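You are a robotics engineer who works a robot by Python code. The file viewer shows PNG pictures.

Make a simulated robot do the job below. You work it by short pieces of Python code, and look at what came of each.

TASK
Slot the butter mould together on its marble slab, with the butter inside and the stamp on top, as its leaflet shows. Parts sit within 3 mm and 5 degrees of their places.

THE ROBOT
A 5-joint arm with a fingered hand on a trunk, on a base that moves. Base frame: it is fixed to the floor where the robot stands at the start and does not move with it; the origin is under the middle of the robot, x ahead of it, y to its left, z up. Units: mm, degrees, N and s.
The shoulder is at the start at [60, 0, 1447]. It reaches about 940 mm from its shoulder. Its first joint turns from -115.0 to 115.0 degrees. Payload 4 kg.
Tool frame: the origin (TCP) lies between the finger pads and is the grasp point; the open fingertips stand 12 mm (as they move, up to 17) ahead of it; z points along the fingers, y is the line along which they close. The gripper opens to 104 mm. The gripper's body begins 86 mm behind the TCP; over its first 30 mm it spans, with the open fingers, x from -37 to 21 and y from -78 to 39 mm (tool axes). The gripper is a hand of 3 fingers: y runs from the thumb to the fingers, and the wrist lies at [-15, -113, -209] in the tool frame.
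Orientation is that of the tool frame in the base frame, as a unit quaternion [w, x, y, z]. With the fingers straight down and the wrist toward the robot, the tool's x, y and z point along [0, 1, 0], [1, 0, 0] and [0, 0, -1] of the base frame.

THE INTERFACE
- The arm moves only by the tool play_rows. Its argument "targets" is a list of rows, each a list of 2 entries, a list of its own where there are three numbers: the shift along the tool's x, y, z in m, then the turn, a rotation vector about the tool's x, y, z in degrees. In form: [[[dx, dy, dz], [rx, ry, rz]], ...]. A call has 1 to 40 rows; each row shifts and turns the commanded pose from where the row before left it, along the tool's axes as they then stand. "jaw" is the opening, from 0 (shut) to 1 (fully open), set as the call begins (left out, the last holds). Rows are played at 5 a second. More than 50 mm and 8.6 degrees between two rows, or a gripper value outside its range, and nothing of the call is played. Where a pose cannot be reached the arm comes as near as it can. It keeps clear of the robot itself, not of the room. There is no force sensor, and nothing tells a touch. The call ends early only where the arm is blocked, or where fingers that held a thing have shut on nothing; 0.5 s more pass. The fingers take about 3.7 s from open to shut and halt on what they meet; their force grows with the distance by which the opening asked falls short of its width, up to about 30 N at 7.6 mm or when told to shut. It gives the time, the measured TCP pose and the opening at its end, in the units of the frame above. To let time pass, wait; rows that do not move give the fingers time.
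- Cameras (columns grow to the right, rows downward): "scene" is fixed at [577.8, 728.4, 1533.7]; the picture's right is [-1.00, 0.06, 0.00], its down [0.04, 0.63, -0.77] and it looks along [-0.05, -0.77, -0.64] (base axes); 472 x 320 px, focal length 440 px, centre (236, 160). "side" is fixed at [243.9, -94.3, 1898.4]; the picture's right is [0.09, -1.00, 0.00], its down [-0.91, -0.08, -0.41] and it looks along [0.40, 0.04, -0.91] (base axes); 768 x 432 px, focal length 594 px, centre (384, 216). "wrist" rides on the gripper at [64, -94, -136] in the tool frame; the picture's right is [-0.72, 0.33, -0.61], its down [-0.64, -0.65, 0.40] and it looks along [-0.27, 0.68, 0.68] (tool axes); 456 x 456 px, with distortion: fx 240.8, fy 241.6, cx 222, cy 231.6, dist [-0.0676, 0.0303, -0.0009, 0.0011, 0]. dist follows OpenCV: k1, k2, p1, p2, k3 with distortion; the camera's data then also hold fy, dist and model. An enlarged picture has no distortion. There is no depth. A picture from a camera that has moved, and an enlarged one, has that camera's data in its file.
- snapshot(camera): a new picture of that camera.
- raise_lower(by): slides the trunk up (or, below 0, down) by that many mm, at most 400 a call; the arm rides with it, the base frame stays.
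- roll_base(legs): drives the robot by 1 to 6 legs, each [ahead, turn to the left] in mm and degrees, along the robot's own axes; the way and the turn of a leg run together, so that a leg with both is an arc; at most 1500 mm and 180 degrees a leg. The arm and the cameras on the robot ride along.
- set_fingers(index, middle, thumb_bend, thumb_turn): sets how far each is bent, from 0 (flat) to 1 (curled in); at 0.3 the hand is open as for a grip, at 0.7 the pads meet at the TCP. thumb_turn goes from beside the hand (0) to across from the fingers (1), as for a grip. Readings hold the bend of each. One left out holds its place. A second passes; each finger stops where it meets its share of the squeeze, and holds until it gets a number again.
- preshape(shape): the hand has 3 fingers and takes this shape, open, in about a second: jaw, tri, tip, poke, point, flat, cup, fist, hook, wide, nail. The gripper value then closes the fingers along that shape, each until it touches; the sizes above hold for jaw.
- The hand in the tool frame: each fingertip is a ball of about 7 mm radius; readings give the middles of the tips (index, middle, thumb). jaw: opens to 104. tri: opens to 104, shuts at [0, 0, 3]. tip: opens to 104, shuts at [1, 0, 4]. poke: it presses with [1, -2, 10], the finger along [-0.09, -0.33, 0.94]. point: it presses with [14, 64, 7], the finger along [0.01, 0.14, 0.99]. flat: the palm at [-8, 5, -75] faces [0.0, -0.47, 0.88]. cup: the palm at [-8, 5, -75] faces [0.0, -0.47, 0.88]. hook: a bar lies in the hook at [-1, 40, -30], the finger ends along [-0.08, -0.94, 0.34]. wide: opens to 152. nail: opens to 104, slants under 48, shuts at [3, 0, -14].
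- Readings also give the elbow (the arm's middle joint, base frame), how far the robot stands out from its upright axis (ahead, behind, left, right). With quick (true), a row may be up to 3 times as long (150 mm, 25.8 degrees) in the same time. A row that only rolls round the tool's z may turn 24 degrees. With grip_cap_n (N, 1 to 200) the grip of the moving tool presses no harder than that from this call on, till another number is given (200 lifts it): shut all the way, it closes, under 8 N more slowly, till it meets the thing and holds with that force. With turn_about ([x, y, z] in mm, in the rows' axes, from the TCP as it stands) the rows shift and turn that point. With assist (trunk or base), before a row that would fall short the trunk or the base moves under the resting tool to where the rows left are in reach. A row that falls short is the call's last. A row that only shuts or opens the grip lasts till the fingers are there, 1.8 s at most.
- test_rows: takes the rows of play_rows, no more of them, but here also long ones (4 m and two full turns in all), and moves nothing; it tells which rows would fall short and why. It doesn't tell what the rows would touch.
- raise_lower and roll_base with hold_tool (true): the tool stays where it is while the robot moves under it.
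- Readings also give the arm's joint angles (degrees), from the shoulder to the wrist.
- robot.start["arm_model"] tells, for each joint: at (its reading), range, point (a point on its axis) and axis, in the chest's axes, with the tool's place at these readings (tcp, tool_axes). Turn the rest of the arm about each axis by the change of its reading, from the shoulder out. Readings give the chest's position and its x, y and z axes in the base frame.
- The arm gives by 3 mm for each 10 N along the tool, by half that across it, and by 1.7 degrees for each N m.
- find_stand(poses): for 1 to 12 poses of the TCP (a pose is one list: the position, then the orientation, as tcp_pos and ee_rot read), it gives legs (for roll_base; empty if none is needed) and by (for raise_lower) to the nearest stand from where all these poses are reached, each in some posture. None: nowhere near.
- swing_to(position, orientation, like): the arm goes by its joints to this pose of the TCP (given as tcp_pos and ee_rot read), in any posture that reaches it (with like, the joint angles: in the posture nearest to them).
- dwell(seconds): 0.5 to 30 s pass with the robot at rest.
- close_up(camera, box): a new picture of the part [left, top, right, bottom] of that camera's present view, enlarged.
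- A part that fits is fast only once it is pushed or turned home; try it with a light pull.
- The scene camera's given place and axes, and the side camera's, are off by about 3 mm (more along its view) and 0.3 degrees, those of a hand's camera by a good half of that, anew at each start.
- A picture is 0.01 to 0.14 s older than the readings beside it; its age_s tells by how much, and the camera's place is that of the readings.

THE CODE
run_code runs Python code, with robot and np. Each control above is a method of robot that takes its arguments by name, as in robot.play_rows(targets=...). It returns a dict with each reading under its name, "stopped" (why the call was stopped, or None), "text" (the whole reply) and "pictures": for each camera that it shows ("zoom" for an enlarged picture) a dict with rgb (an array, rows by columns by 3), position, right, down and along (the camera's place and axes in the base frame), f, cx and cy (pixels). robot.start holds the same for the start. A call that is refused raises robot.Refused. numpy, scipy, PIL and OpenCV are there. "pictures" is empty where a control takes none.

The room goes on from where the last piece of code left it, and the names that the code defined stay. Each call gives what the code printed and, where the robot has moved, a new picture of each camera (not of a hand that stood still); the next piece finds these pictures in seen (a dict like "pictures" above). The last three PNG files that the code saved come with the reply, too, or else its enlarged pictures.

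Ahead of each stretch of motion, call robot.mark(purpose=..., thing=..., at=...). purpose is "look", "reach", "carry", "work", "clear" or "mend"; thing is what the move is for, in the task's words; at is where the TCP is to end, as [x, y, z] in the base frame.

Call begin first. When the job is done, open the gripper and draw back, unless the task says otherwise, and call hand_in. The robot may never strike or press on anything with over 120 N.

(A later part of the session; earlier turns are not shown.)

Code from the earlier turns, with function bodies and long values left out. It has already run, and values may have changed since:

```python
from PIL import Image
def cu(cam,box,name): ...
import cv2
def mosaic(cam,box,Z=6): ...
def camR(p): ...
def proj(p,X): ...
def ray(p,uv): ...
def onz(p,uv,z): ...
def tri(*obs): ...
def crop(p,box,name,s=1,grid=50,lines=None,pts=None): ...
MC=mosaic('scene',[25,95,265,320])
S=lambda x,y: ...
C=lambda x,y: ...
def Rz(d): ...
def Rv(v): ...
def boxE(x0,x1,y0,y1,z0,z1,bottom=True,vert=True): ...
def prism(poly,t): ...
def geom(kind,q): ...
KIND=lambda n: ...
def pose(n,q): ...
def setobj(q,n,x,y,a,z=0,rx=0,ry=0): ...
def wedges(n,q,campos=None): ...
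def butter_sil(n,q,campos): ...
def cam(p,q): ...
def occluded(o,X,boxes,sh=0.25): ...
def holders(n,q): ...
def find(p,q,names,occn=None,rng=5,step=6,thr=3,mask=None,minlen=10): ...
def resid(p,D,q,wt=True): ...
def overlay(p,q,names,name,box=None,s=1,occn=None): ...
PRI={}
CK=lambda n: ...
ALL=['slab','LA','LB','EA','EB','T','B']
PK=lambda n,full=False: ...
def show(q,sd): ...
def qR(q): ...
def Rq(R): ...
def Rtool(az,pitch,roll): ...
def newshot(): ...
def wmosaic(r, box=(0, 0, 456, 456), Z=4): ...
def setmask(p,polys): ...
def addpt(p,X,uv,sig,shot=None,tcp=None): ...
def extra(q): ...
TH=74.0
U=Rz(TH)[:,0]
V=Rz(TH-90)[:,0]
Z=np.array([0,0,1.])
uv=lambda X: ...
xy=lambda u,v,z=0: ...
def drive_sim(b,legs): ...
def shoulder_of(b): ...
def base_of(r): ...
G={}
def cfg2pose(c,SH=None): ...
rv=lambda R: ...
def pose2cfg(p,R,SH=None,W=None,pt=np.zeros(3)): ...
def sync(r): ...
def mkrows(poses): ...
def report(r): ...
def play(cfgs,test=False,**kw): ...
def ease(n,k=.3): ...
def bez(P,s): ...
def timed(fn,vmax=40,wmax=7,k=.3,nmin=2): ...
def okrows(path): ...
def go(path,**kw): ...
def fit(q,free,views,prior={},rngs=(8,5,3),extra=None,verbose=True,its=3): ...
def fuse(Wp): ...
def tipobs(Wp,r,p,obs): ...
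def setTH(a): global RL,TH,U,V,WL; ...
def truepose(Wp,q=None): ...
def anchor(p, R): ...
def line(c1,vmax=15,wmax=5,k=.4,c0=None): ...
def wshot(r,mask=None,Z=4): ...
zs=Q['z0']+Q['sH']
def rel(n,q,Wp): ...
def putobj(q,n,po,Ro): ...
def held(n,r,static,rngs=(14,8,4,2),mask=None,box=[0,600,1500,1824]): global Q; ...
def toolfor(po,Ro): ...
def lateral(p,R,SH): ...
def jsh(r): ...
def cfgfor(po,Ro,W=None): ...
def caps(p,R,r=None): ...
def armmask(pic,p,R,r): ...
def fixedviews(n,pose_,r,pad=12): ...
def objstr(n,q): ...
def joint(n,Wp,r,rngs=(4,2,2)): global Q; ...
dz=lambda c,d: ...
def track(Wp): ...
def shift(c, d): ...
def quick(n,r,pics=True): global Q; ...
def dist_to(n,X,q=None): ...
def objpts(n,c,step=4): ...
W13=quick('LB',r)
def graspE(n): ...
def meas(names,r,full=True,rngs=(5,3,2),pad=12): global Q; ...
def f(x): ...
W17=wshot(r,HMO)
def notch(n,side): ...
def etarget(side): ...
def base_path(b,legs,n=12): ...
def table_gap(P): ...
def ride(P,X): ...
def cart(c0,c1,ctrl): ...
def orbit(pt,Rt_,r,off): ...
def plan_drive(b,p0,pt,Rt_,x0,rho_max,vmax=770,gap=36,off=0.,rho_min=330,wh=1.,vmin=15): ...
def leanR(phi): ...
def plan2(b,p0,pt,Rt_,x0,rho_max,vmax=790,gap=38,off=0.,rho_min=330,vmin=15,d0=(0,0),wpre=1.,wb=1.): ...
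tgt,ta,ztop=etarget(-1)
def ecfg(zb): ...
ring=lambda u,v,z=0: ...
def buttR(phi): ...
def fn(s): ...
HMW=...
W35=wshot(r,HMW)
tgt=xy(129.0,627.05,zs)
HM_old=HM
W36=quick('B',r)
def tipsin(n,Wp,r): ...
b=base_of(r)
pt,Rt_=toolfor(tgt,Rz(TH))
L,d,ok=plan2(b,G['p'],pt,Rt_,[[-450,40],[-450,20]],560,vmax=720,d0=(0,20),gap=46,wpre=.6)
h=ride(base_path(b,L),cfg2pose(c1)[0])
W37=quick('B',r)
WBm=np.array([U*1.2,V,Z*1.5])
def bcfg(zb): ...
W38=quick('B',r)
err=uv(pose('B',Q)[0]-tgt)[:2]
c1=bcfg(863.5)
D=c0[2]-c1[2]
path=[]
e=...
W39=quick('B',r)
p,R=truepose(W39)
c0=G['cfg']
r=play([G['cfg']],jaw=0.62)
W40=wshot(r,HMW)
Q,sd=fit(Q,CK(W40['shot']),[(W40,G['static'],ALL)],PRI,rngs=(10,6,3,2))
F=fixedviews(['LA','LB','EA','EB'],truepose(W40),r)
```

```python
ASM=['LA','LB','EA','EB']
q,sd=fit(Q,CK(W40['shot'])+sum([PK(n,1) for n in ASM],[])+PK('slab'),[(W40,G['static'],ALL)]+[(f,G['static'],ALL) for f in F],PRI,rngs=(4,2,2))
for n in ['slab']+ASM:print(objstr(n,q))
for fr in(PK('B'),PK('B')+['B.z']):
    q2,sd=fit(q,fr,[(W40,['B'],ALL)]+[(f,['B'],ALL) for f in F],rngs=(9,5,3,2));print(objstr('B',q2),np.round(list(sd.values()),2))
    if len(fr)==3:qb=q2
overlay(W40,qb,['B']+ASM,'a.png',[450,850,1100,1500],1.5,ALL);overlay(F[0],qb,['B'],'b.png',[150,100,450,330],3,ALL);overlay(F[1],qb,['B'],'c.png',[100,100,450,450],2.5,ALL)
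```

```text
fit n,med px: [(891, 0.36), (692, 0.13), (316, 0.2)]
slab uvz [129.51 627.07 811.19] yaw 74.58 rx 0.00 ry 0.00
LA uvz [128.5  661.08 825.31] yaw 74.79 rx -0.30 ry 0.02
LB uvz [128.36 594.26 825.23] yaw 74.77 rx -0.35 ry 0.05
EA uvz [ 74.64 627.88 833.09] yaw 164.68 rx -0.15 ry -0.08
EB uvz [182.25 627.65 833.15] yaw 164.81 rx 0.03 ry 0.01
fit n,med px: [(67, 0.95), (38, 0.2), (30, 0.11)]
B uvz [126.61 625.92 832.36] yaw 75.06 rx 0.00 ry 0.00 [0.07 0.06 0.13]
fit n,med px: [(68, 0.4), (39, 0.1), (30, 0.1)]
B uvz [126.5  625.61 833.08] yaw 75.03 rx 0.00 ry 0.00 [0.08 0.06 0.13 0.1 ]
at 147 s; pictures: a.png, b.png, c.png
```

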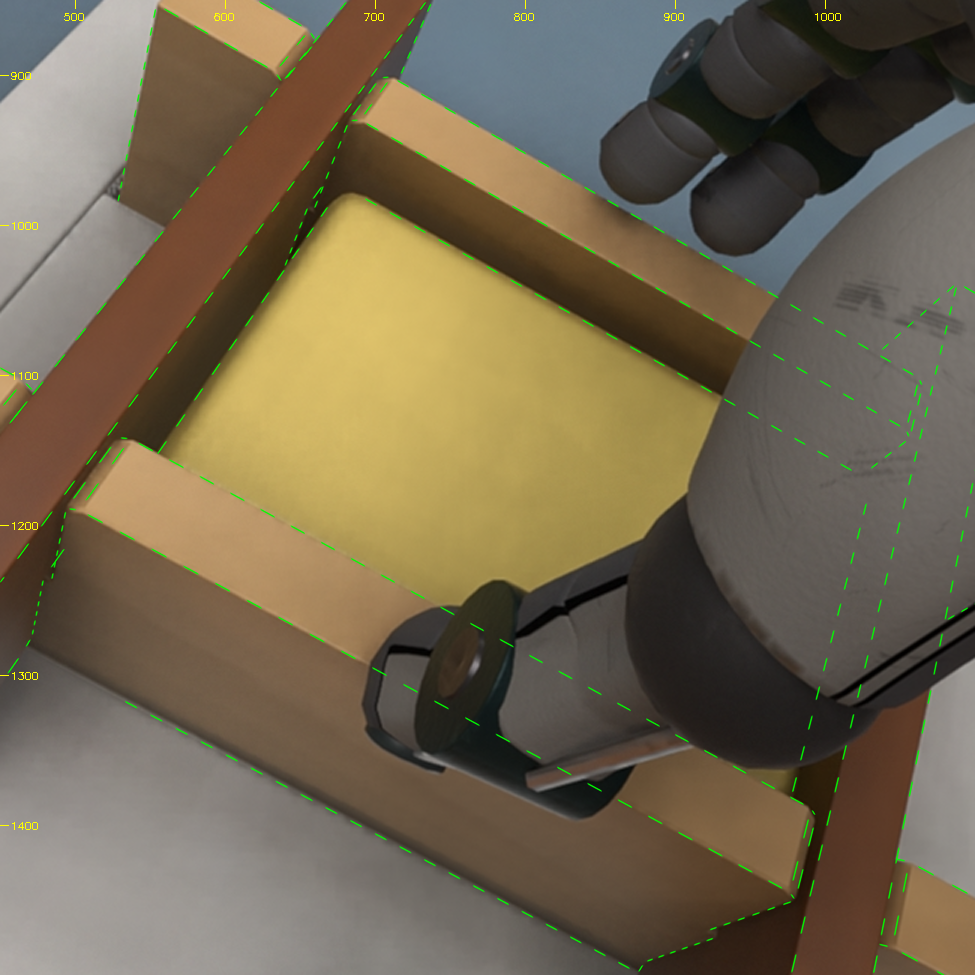

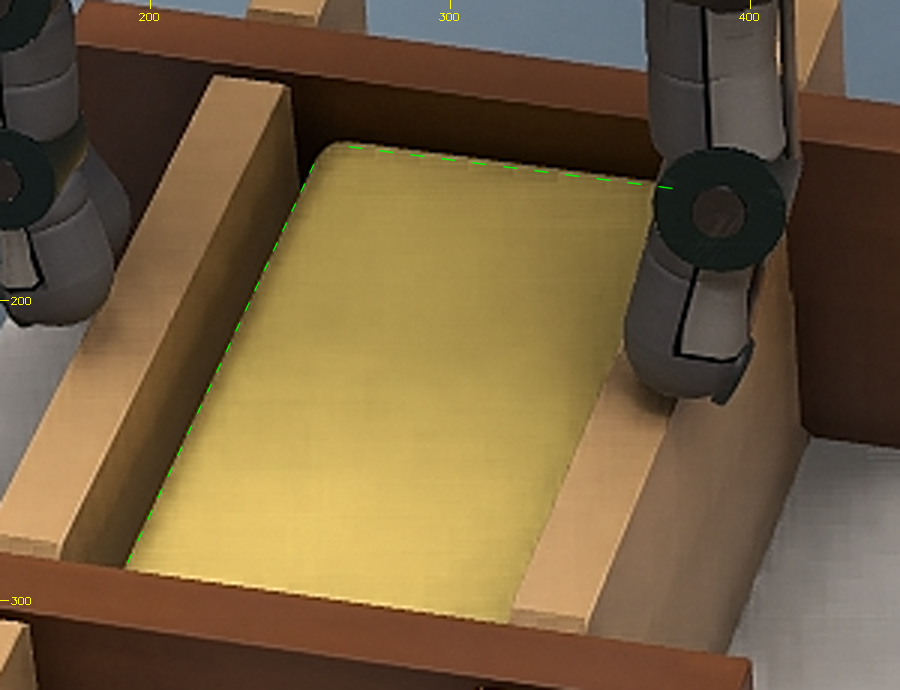

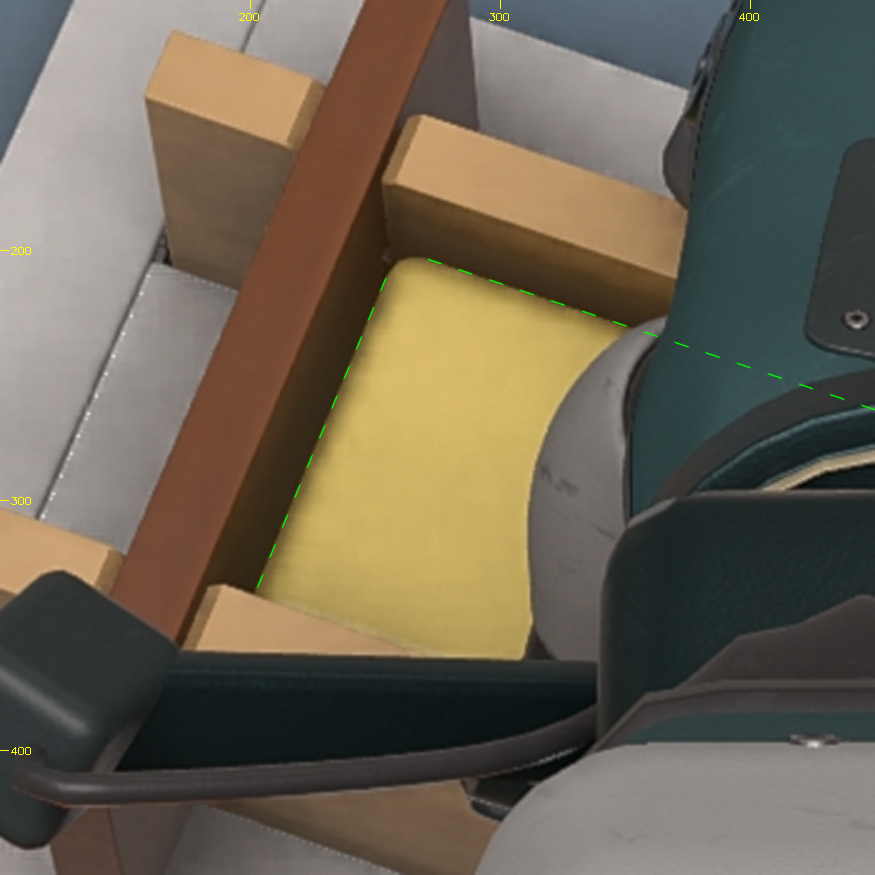

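```python
Q=q2;anchor(*truepose(W40));c0=G['cfg'];R=G['R']
pbm=pose('B',Q)[0];tipt=pbm+xy(6,3,Q['bH']+7);pT=tipt-R@[-11,7,4]
robot.mark(purpose='mend',thing='butter',at=(pT+xy(3,1.5,-2)).tolist())
c1=shift(c0,uv(pT-G['p']));print(uv(pT-G['p']))
r=go([dz(c0,d) for d in(2,6)])
cu_=G['cfg'];ch=np.r_[c1[:2],c0[2]+8,c1[3:]]
path=[bez([cu_,dz(cu_,5),dz(ch,3),ch],s) for s in np.linspace(0,1,12)[1:]]
r=go(path,jaw=0,grip_cap_n=9)
assert r['grip_width']<12
r=go([ch+(dz(c1,-4)-ch)*e for e in ease(7,.5)])
HM=HM_old
def butter_now(r,mask=None):
    global Q
    Wp=wshot(r,mask);Q,sd=fit(Q,CK(Wp['shot']),[(Wp,G['static'],ALL)],PRI,rngs=(10,6,3,2));track(Wp)
    F=fixedviews(ASM,truepose(Wp),r)
    Q,sd=fit(Q,CK(Wp['shot'])+sum([PK(n,1) for n in ASM],[])+PK('slab'),[(Wp,G['static'],ALL)]+[(f,G['static'],ALL) for f in F],PRI,rngs=(4,2))
    Q,sd=fit(Q,PK('B'),[(Wp,['B'],ALL)]+[(f,['B'],ALL) for f in F],rngs=(9,5,3,2))
    for n in ['slab']+ASM+['B']:print(objstr(n,Q))
    p,R=truepose(Wp);print('tips',[uv(x) for x in np.array(r['fingertips'])@R.T+p])
    overlay(Wp,Q,['B']+ASM,'a.png',[400,800,1150,1500],1.2,ALL);overlay(F[0],Q,['B'],'b.png',[120,60,480,360],2,ALL);overlay(F[1],Q,['B'],'c.png',[100,100,650,520],1.5,ALL)
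    return Wp
W41=butter_now(r)
```

```text
anchor [129.03 628.72 898.42] shoulder shift 0.8
[12.87 -7.2  -8.15]
t 147.6 stopped None | tcp uvz [129.24 629.8  904.1 ] err [ 0.21  1.08 -0.32] rot err [0.06 0.04 0.03] | grip 66.9 [[5.2, 38.1, 3.8], [-11.6, 40.1, 3.6], [-0.2, -41.0, 2.6]] | j [97.7, 43.8, 0.0, 111.8, 0.0, -16.1, 26.1] zs 1187.8
t 150.3 stopped None | tcp uvz [141.32 621.7  906.2 ] err [-0.57  0.18 -0.22] rot err [ 0.25  0.15 -0.33] | grip 0.0 [[5.7, 3.6, 3.9], [-11.2, 3.3, 4.4], [0.6, -7.1, 2.8]] | j [96.3, 43.4, 0.0, 112.2, 0.0, -16.0, 26.4] zs 1187.8
t 151.9 stopped None | tcp uvz [141.32 623.57 890.9 ] err [-0.58  2.05  4.63] rot err [-0.08  0.35 -0.13] | grip 0.0 [[5.3, 2.3, 4.1], [-10.7, 0.0, 1.9], [0.6, -7.1, 2.8]] | j [96.3, 45.9, 0.0, 111.3, 0.0, -17.9, 26.3] zs 1187.9
fit n,med px: [(985, 0.37)]
true-cmd [0.23 1.74 4.96] [-0.06  0.24 -0.11]
fit n,med px: [(984, 0.36), (689, 0.14), (378, 0.23)]
fit n,med px: [(60, 0.46), (14, 0.14), (22, 0.23)]
slab uvz [129.52 627.07 811.19] yaw 74.58 rx 0.00 ry 0.00
LA uvz [128.53 661.1  825.15] yaw 74.78 rx -0.31 ry -0.07
LB uvz [128.35 594.13 825.19] yaw 74.82 rx -0.28 ry 0.04
EA uvz [ 74.63 627.77 833.11] yaw 164.69 rx -0.01 ry -0.11
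EB uvz [182.2  627.57 833.12] yaw 164.80 rx 0.10 ry 0.00
B uvz [126.4  625.47 833.08] yaw 74.97 rx 0.00 ry 0.00
tips [array([148.45, 625.35, 888.82]), array([132.45, 623.49, 886.29]), array([143.34, 616.08, 888.61])]
at 152 s; pictures: scene, wrist, side, a.png, b.png, c.png
```

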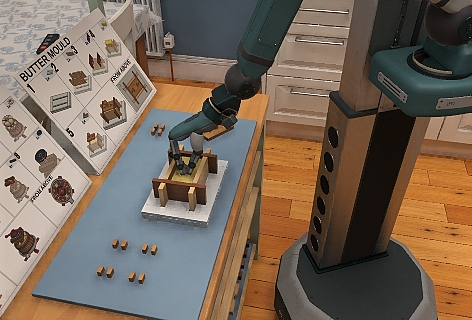

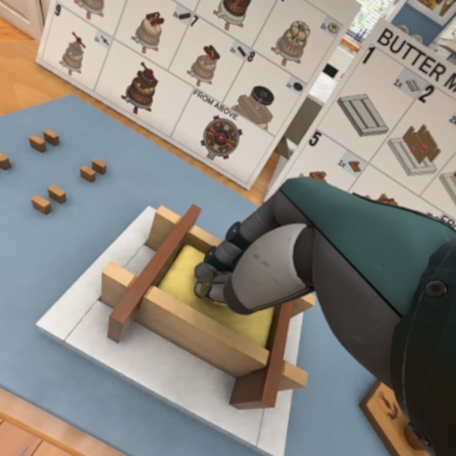

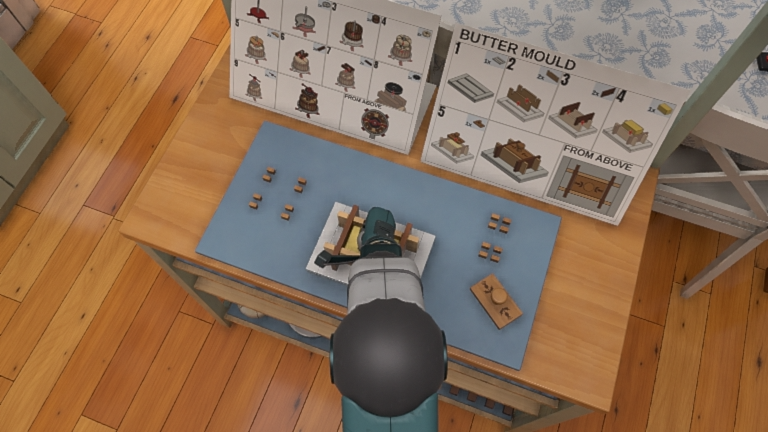

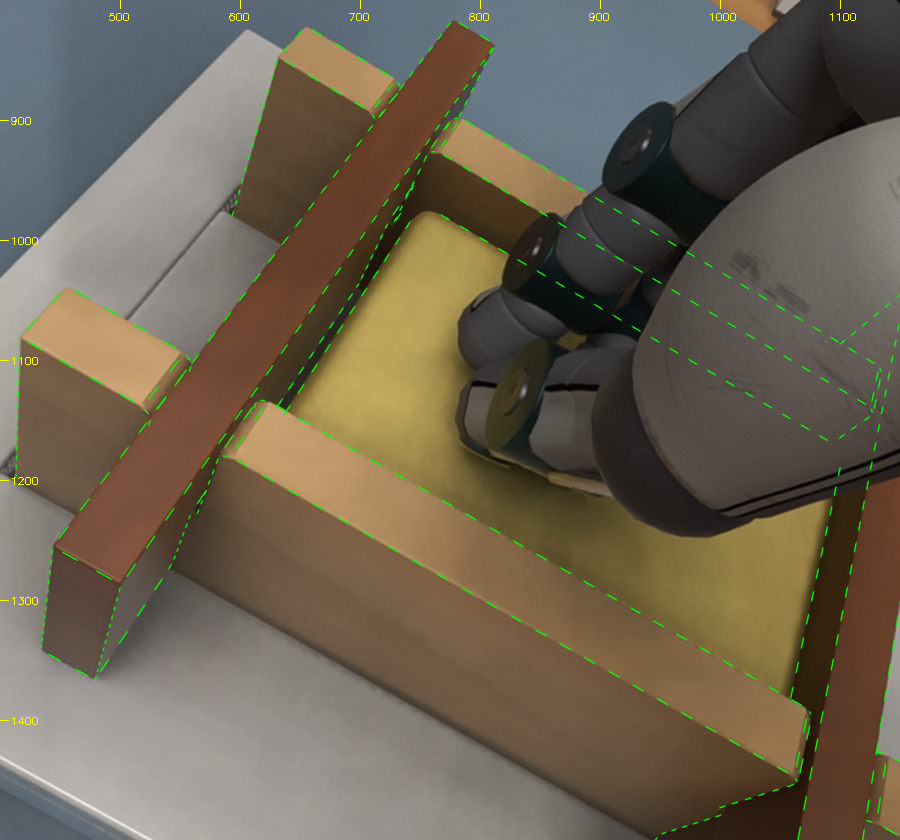

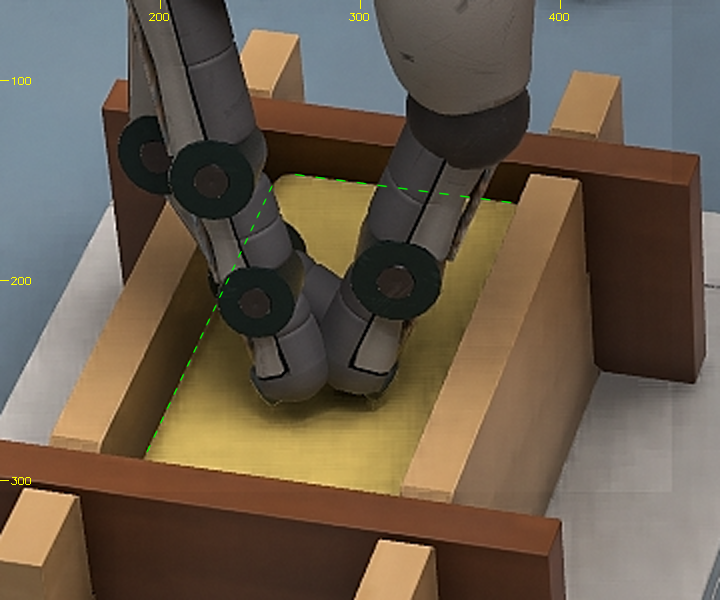

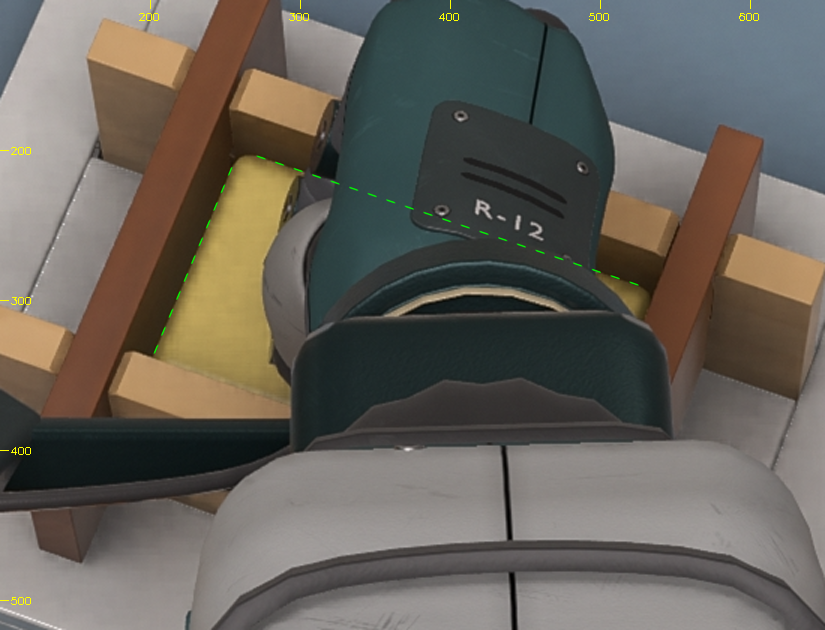

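```python
c0=G['cfg']
r=go([shift(c0,(4*e,2*e,1*e)) for e in ease(5,.5)])
W42=butter_now(r)
```

```text
t 153.2 stopped None | tcp uvz [144.75 624.7  889.4 ] err [-1.15  1.18  2.13] rot err [ 0.08  0.08 -0.07] | grip 0.0 [[6.5, 1.9, 4.1], [-10.7, -1.0, 0.8], [0.4, -6.4, 2.6]] | j [96.2, 46.1, 0.0, 110.6, 0.0, -17.1, 26.0] zs 1187.7
fit n,med px: [(990, 0.36)]
true-cmd [-1.56  1.48  3.29] [-0.04  0.05 -0.06]
fit n,med px: [(991, 0.34), (697, 0.14), (378, 0.21)]
fit n,med px: [(64, 0.46), (11, 0.1), (19, 0.2)]
slab uvz [129.51 627.05 811.19] yaw 74.58 rx 0.00 ry 0.00
LA uvz [128.52 661.1  825.18] yaw 74.78 rx -0.31 ry -0.05
LB uvz [128.39 594.02 825.24] yaw 74.82 rx -0.17 ry 0.04
EA uvz [ 74.63 627.77 833.1 ] yaw 164.70 rx -0.02 ry -0.12
EB uvz [182.2  627.53 833.11] yaw 164.78 rx 0.10 ry -0.01
B uvz [126.83 625.44 833.08] yaw 74.85 rx 0.00 ry 0.00
tips [array([151.83, 626.69, 888.51]), array([134.32, 624.36, 886.75]), array([145.29, 618.6 , 888.13])]
at 153 s; pictures: scene, wrist, side, a.png, b.png, c.png
```

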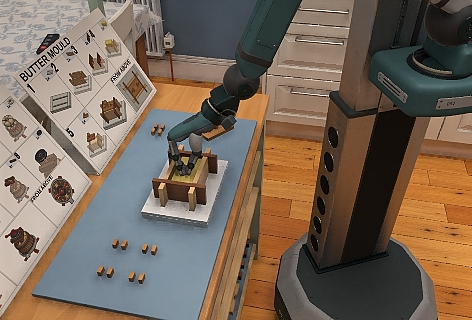

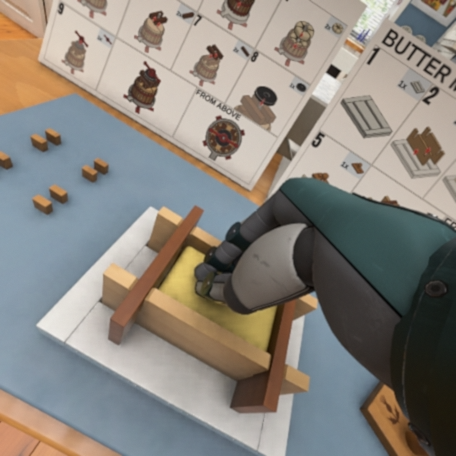

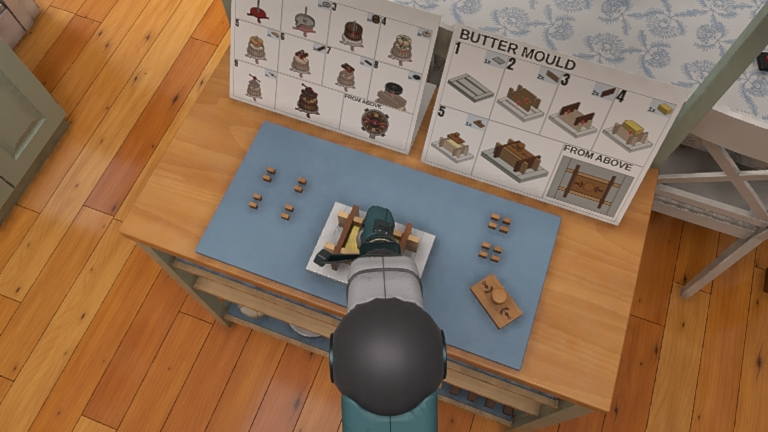

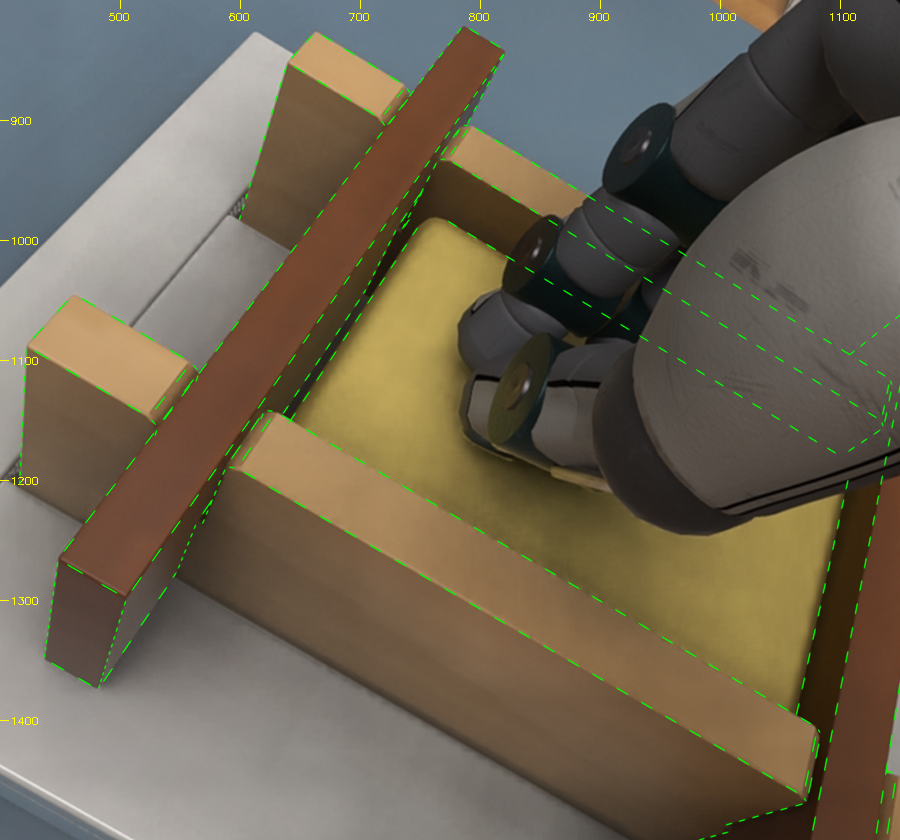

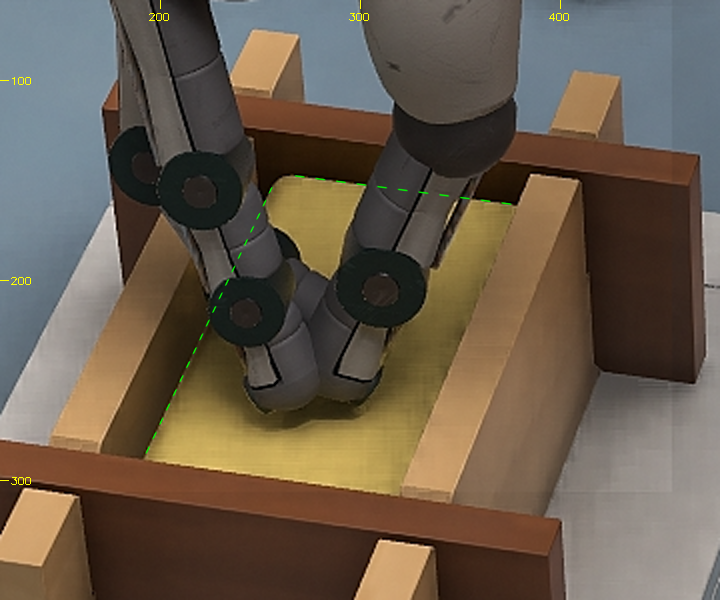

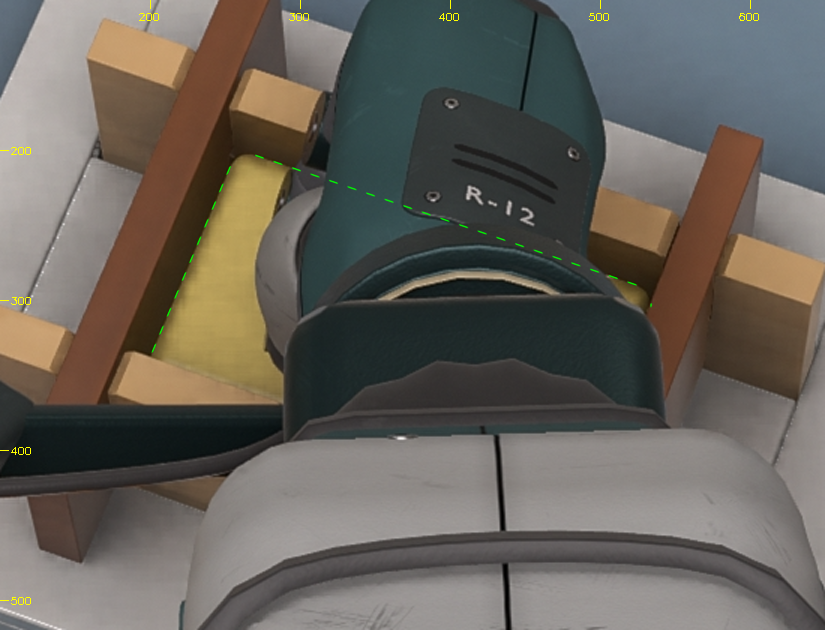

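```python
c0=G['cfg']
r=go([shift(c0,(2.8*e,3.2*e,0)) for e in ease(5,.5)])
W43=butter_now(r)
```

```text
t 154.3 stopped None | tcp uvz [146.65 626.35 889.7 ] err [-2.05 -0.37  2.43] rot err [ 0.15  0.15 -0.04] | grip 0.0 [[6.5, 1.9, 4.1], [-11.0, -2.3, 1.2], [0.4, -6.4, 2.6]] | j [96.0, 46.4, 0.0, 110.0, 0.0, -16.7, 26.1] zs 1187.7
fit n,med px: [(1007, 0.36)]
true-cmd [-1.67 -0.31  3.07] [ 0.18  0.05 -0.11]
fit n,med px: [(1006, 0.38), (690, 0.14), (371, 0.2)]
fit n,med px: [(67, 0.36), (10, 0.05), (15, 0.18)]
slab uvz [129.53 627.05 811.19] yaw 74.58 rx 0.00 ry 0.00
LA uvz [128.49 661.06 825.25] yaw 74.75 rx -0.31 ry -0.00
LB uvz [128.39 594.05 825.26] yaw 74.82 rx -0.22 ry 0.05
EA uvz [ 74.63 627.78 833.1 ] yaw 164.70 rx -0.01 ry -0.11
EB uvz [182.2  627.54 833.11] yaw 164.78 rx 0.11 ry -0.01
B uvz [127.09 625.61 833.08] yaw 74.76 rx 0.00 ry 0.00
tips [array([154.49, 628.08, 888.28]), array([136.77, 624.48, 886.03]), array([147.95, 619.99, 887.92])]
at 154 s; pictures: scene, wrist, side, a.png, b.png, c.png
```

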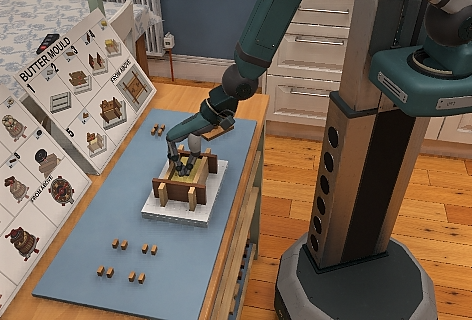

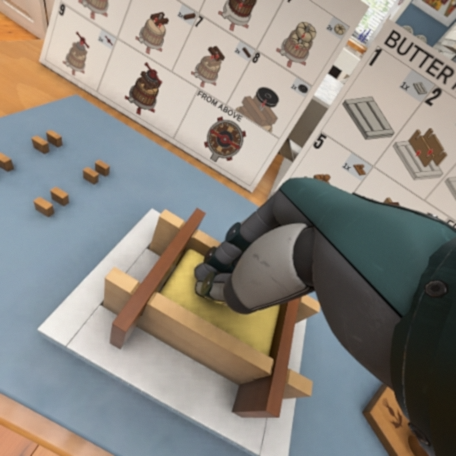

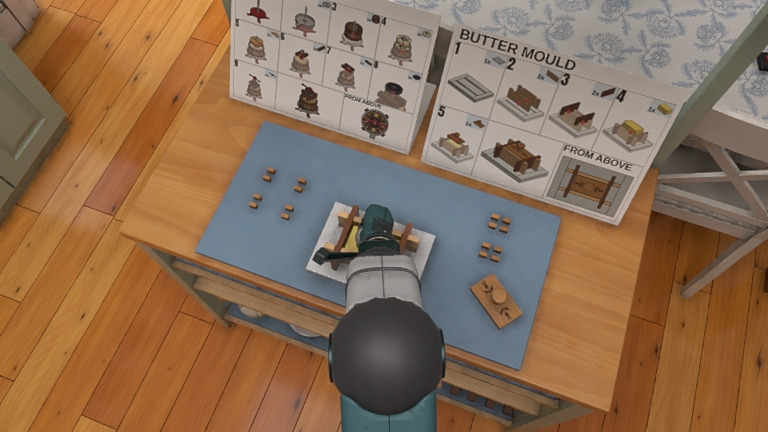

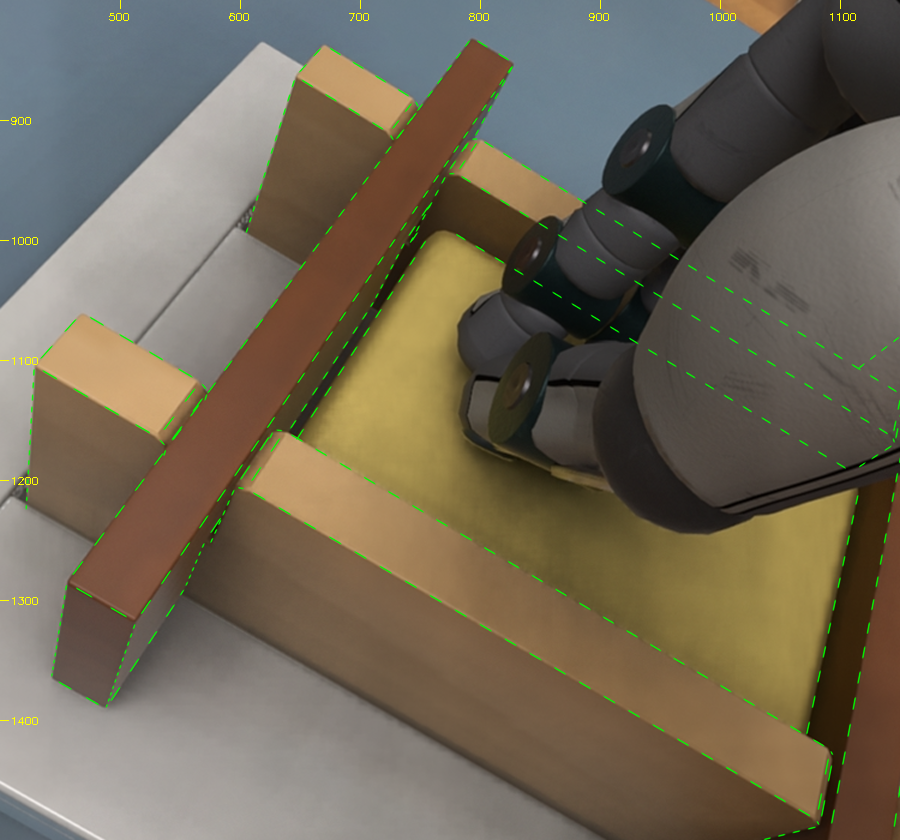

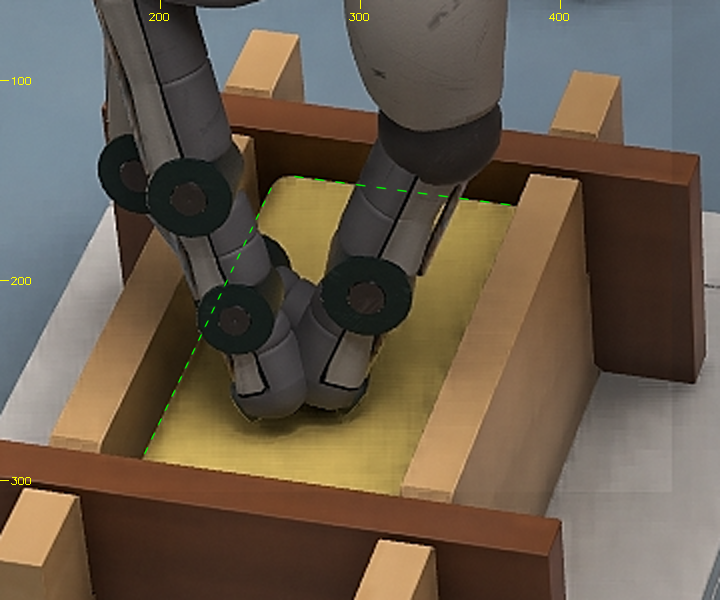

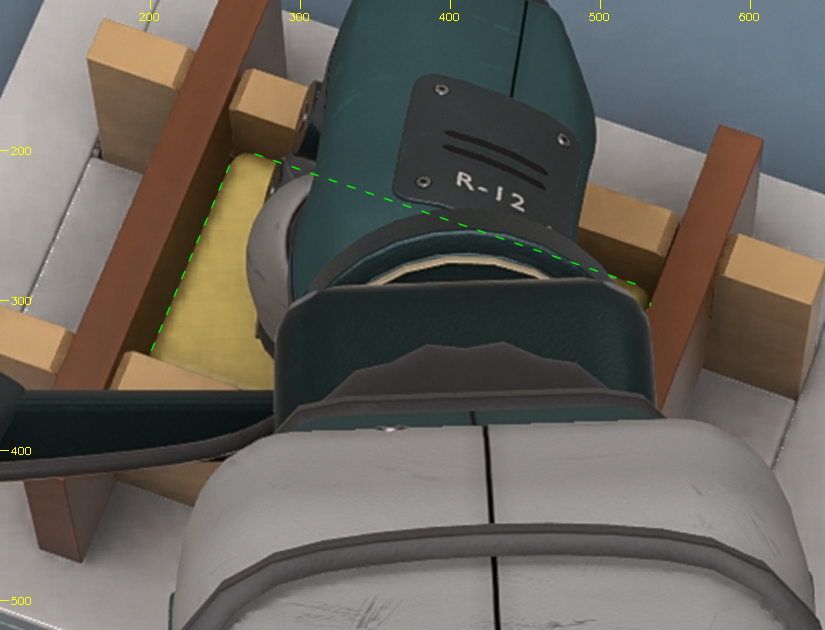

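```python
c0=G['cfg']
r=go([shift(c0,d) for d in[(.3,0,-1.5),(1,.2,-3),(2.5,.6,-3.3),(4,1,-3.3),(5,1.2,-3.3)]])
W44=butter_now(r)
```

```text
t 155.6 stopped None | tcp uvz [151.   628.57 889.9 ] err [-2.7   0.66  5.93] rot err [-0.03 -0.08 -0.05] | grip 0.0 [[6.5, 1.9, 4.1], [-11.0, -2.3, 1.2], [0.4, -6.4, 2.6]] | j [95.6, 46.8, 0.0, 109.1, 0.0, -16.4, 25.9] zs 1188.0
fit n,med px: [(1034, 0.37)]
true-cmd [-3.03  0.85  6.52] [-0.11 -0.14 -0.08]
fit n,med px: [(1041, 0.36), (687, 0.14), (364, 0.2)]
fit n,med px: [(69, 0.24), (7, 0.15), (6, 0.1)]
slab uvz [129.68 627.08 811.19] yaw 74.57 rx 0.00 ry 0.00
LA uvz [128.63 661.12 825.15] yaw 74.75 rx -0.31 ry -0.03
LB uvz [128.56 594.26 825.26] yaw 74.81 rx -0.41 ry 0.05
EA uvz [ 74.77 627.84 833.03] yaw 164.73 rx -0.05 ry -0.09
EB uvz [182.29 627.58 833.04] yaw 164.75 rx 0.17 ry -0.03
B uvz [127.74 625.74 833.08] yaw 74.49 rx 0.00 ry 0.00
tips [array([158.27, 630.43, 888.35]), array([140.51, 626.98, 886.15]), array([151.66, 622.4 , 887.98])]
at 156 s; pictures: scene, wrist, side, a.png, b.png, c.png
```

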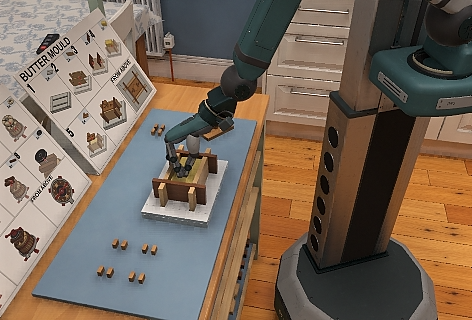

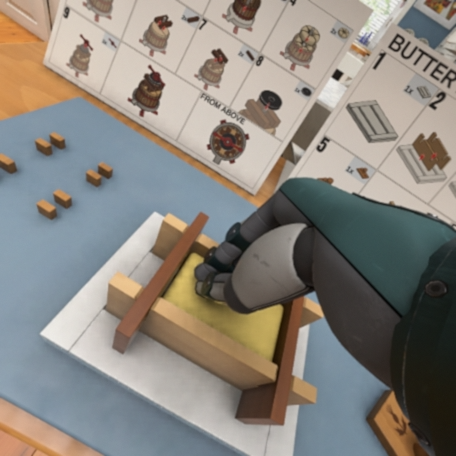

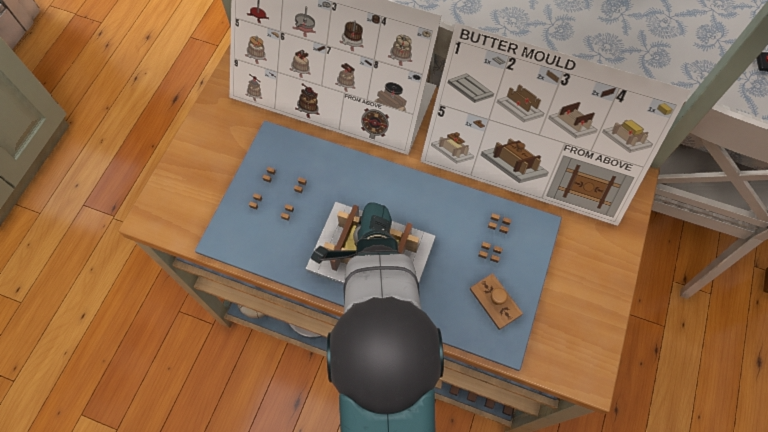

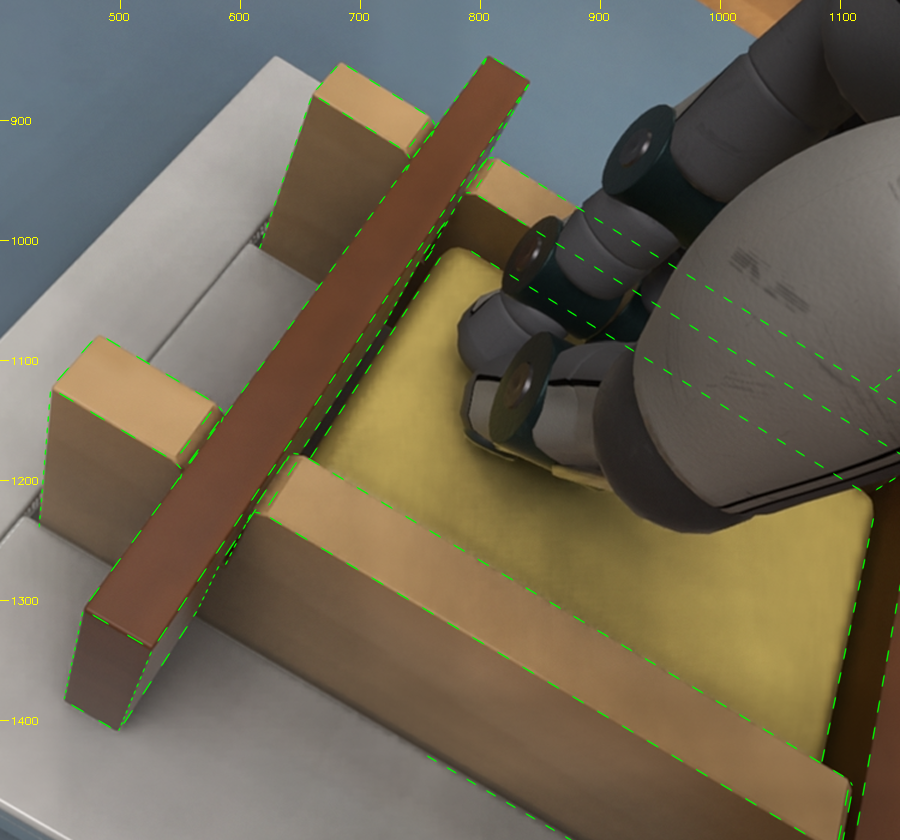

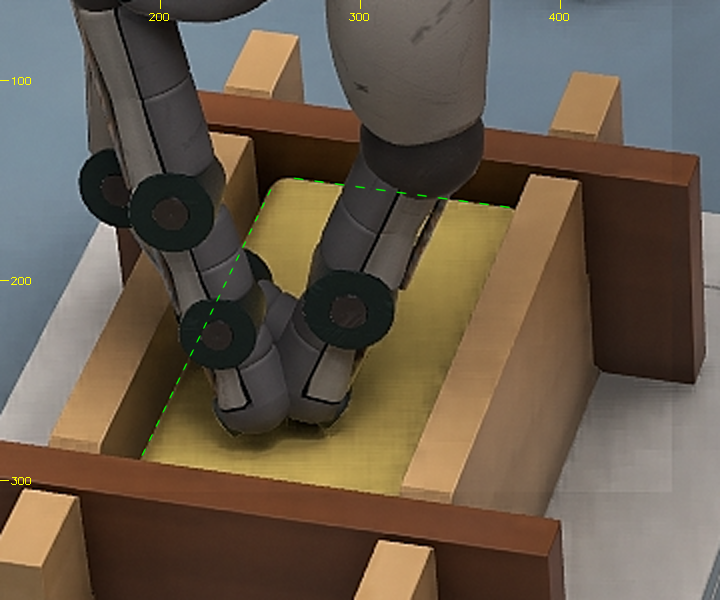

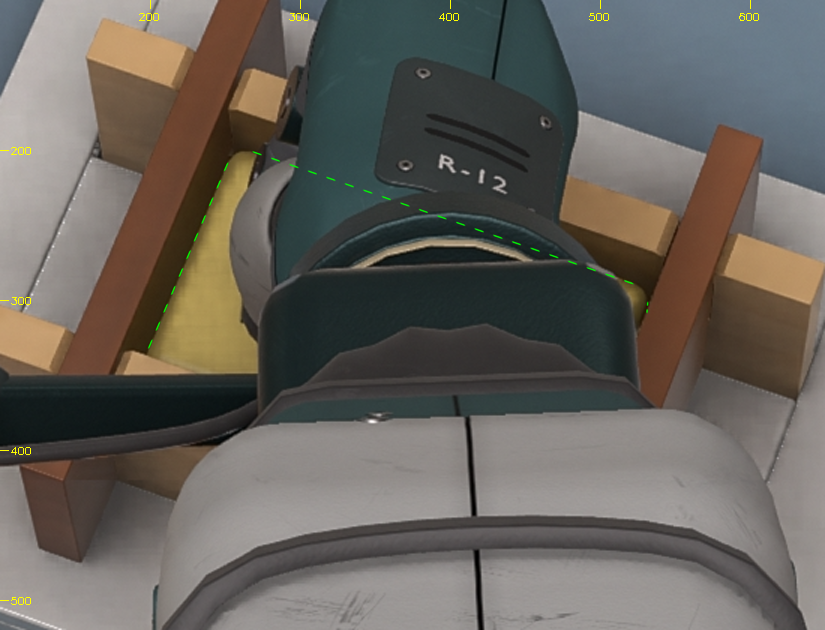

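```python
c0=G['cfg']
r=go([shift(c0,(6*e,4.5*e,-1*min(1,3*e))) for e in ease(14,.15)])
W45=butter_now(r);print('offset',uv(pose('B',Q)[0]-pose('slab',Q)[0]))
```

```text
t 158.5 stopped None | tcp uvz [157.94 632.68 890.7 ] err [-1.76  0.26  7.73] rot err [ 0.16  0.22 -0.23] | grip 0.0 [[6.5, 1.9, 4.1], [-11.0, -2.3, 1.2], [0.4, -6.4, 2.6]] | j [95.3, 47.4, 0.0, 107.8, 0.0, -15.5, 26.2] zs 1188.0
fit n,med px: [(1089, 0.39)]
true-cmd [-2.68 -0.5   7.11] [ 0.12  0.16 -0.21]
fit n,med px: [(1093, 0.39), (689, 0.14), (328, 0.2)]
fit n,med px: [(77, 0.1), (6, 0.08), None]
slab uvz [129.81 627.18 811.19] yaw 74.55 rx 0.00 ry 0.00
LA uvz [128.69 661.17 825.3 ] yaw 74.69 rx -0.31 ry 0.07
LB uvz [128.79 594.32 825.39] yaw 74.81 rx -0.40 ry 0.05
EA uvz [ 74.89 627.94 833.08] yaw 164.71 rx -0.01 ry -0.02
EB uvz [182.39 627.69 833.01] yaw 164.69 rx 0.18 ry -0.04
B uvz [129.08 626.41 833.08] yaw 74.51 rx 0.00 ry 0.00
tips [array([164.65, 633.63, 888.03]), array([146.89, 630.23, 885.76]), array([158.01, 625.62, 887.65])]
offset [-0.73 -0.77 21.89]
at 159 s; pictures: scene, wrist, side, a.png, b.png, c.png
```

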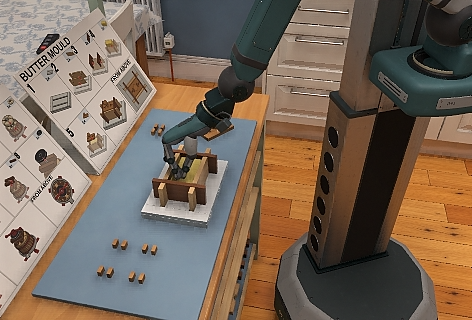

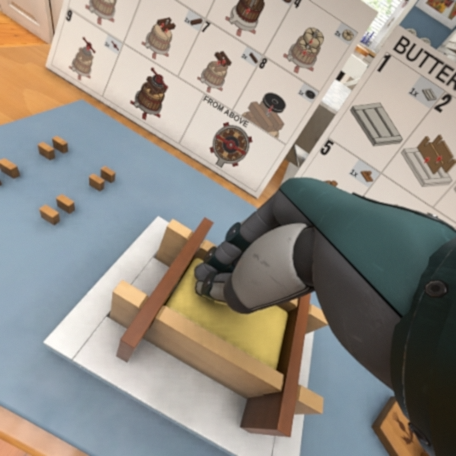

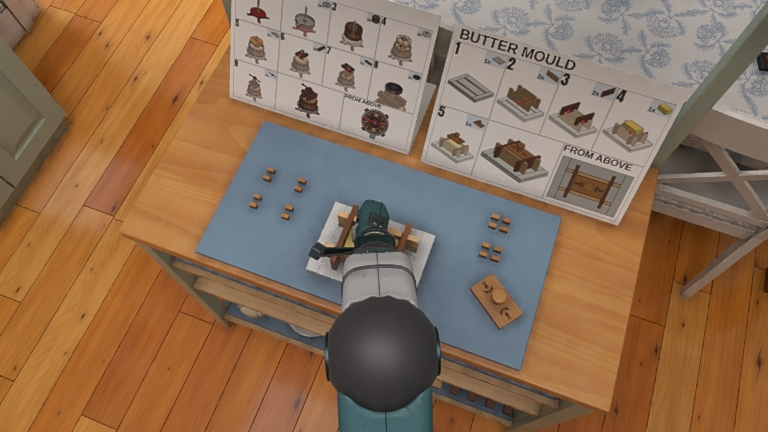

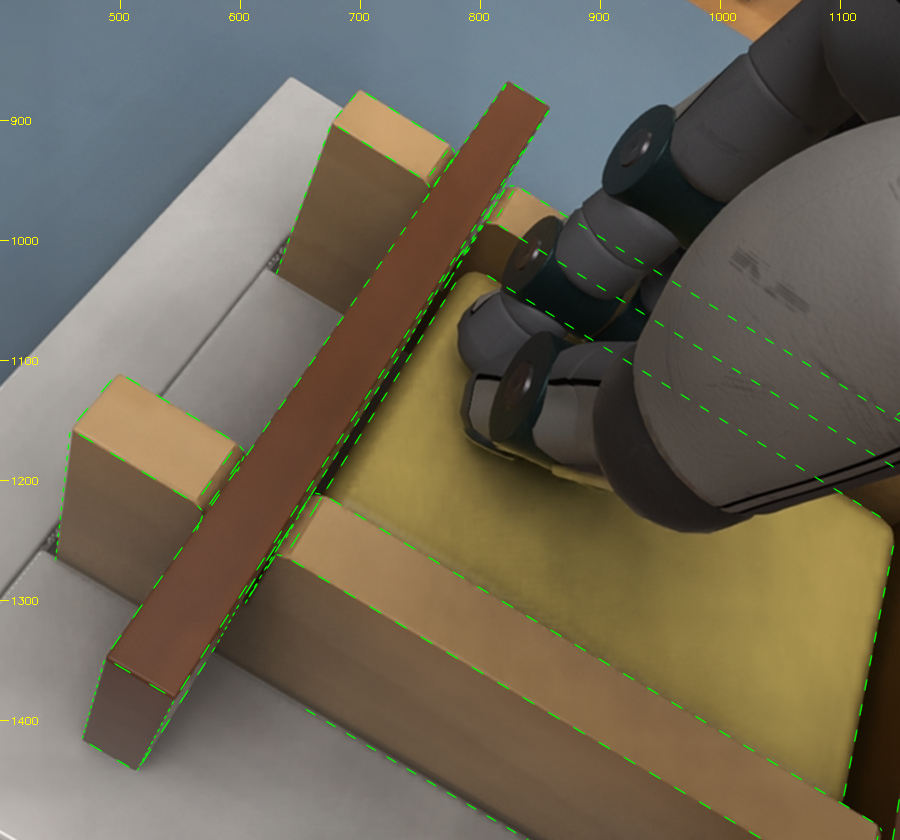

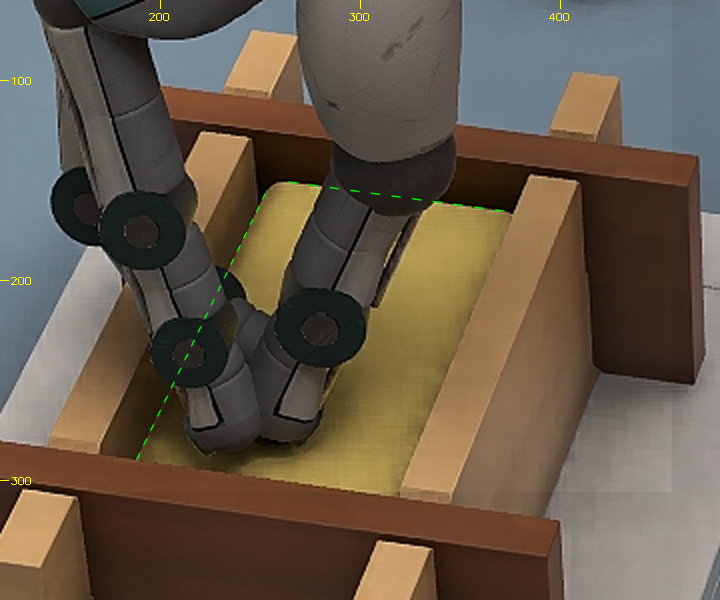

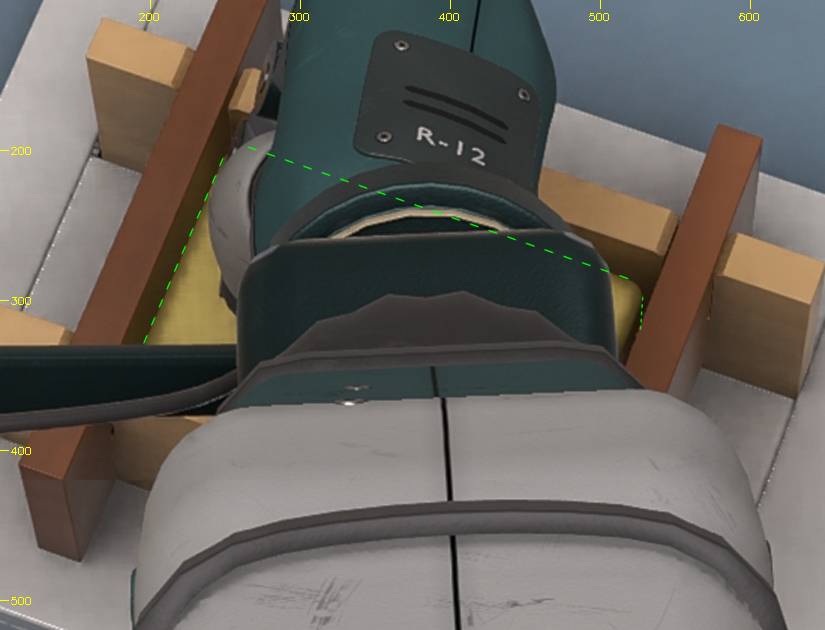

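```python
pT_,RT_=pose('T',Q)
def sideview(pic,name,S=10):
    # vertical plane through the knob's axis, facing the camera
    c=cam(pic,Q);d=pT_-c['position'];d[2]=0;d/=np.linalg.norm(d);e=np.cross(d,Z)
    xs=np.arange(-30,30,1/S);zz=np.arange(62,0,-1/S);XX,ZZ=np.meshgrid(xs,zz)
    u=proj(c,pT_+XX.reshape(-1,1)*e+ZZ.reshape(-1,1)*Z).reshape(*XX.shape,2).astype(np.float32)-.5
    a=cv2.remap(pic['rgb'],u[...,0],u[...,1],cv2.INTER_CUBIC).copy()
    for z in range(5,62,5):y=int((62-z)*S);cv2.line(a,(0,y),(60,y),(255,255,0),1);cv2.line(a,(540,y),(600,y),(255,255,0),1);cv2.putText(a,str(z),(2,y-2),0,.4,(255,255,0),1)
    for x in range(-25,30,5):X=int((x+30)*S);cv2.line(a,(X,0),(X,30),(255,255,0),1);cv2.putText(a,str(x),(X-8,42),0,.4,(255,255,0),1)
    dd=pT_+Z*38-c['position'];print('elev',np.degrees(np.arcsin(-dd[2]/np.linalg.norm(dd))));return a
Image.fromarray(np.hstack([sideview(W35,''),sideview(W13,'')])).save('a.png')
Image.fromarray(np.hstack([sideview(MC,''),sideview(W17,'')])).save('b.png')
```

```text
elev 14.265795659714922
elev 26.135877770340343
elev 34.10578903459912
elev 35.15733501661225
at 159 s; pictures: a.png, b.png
```

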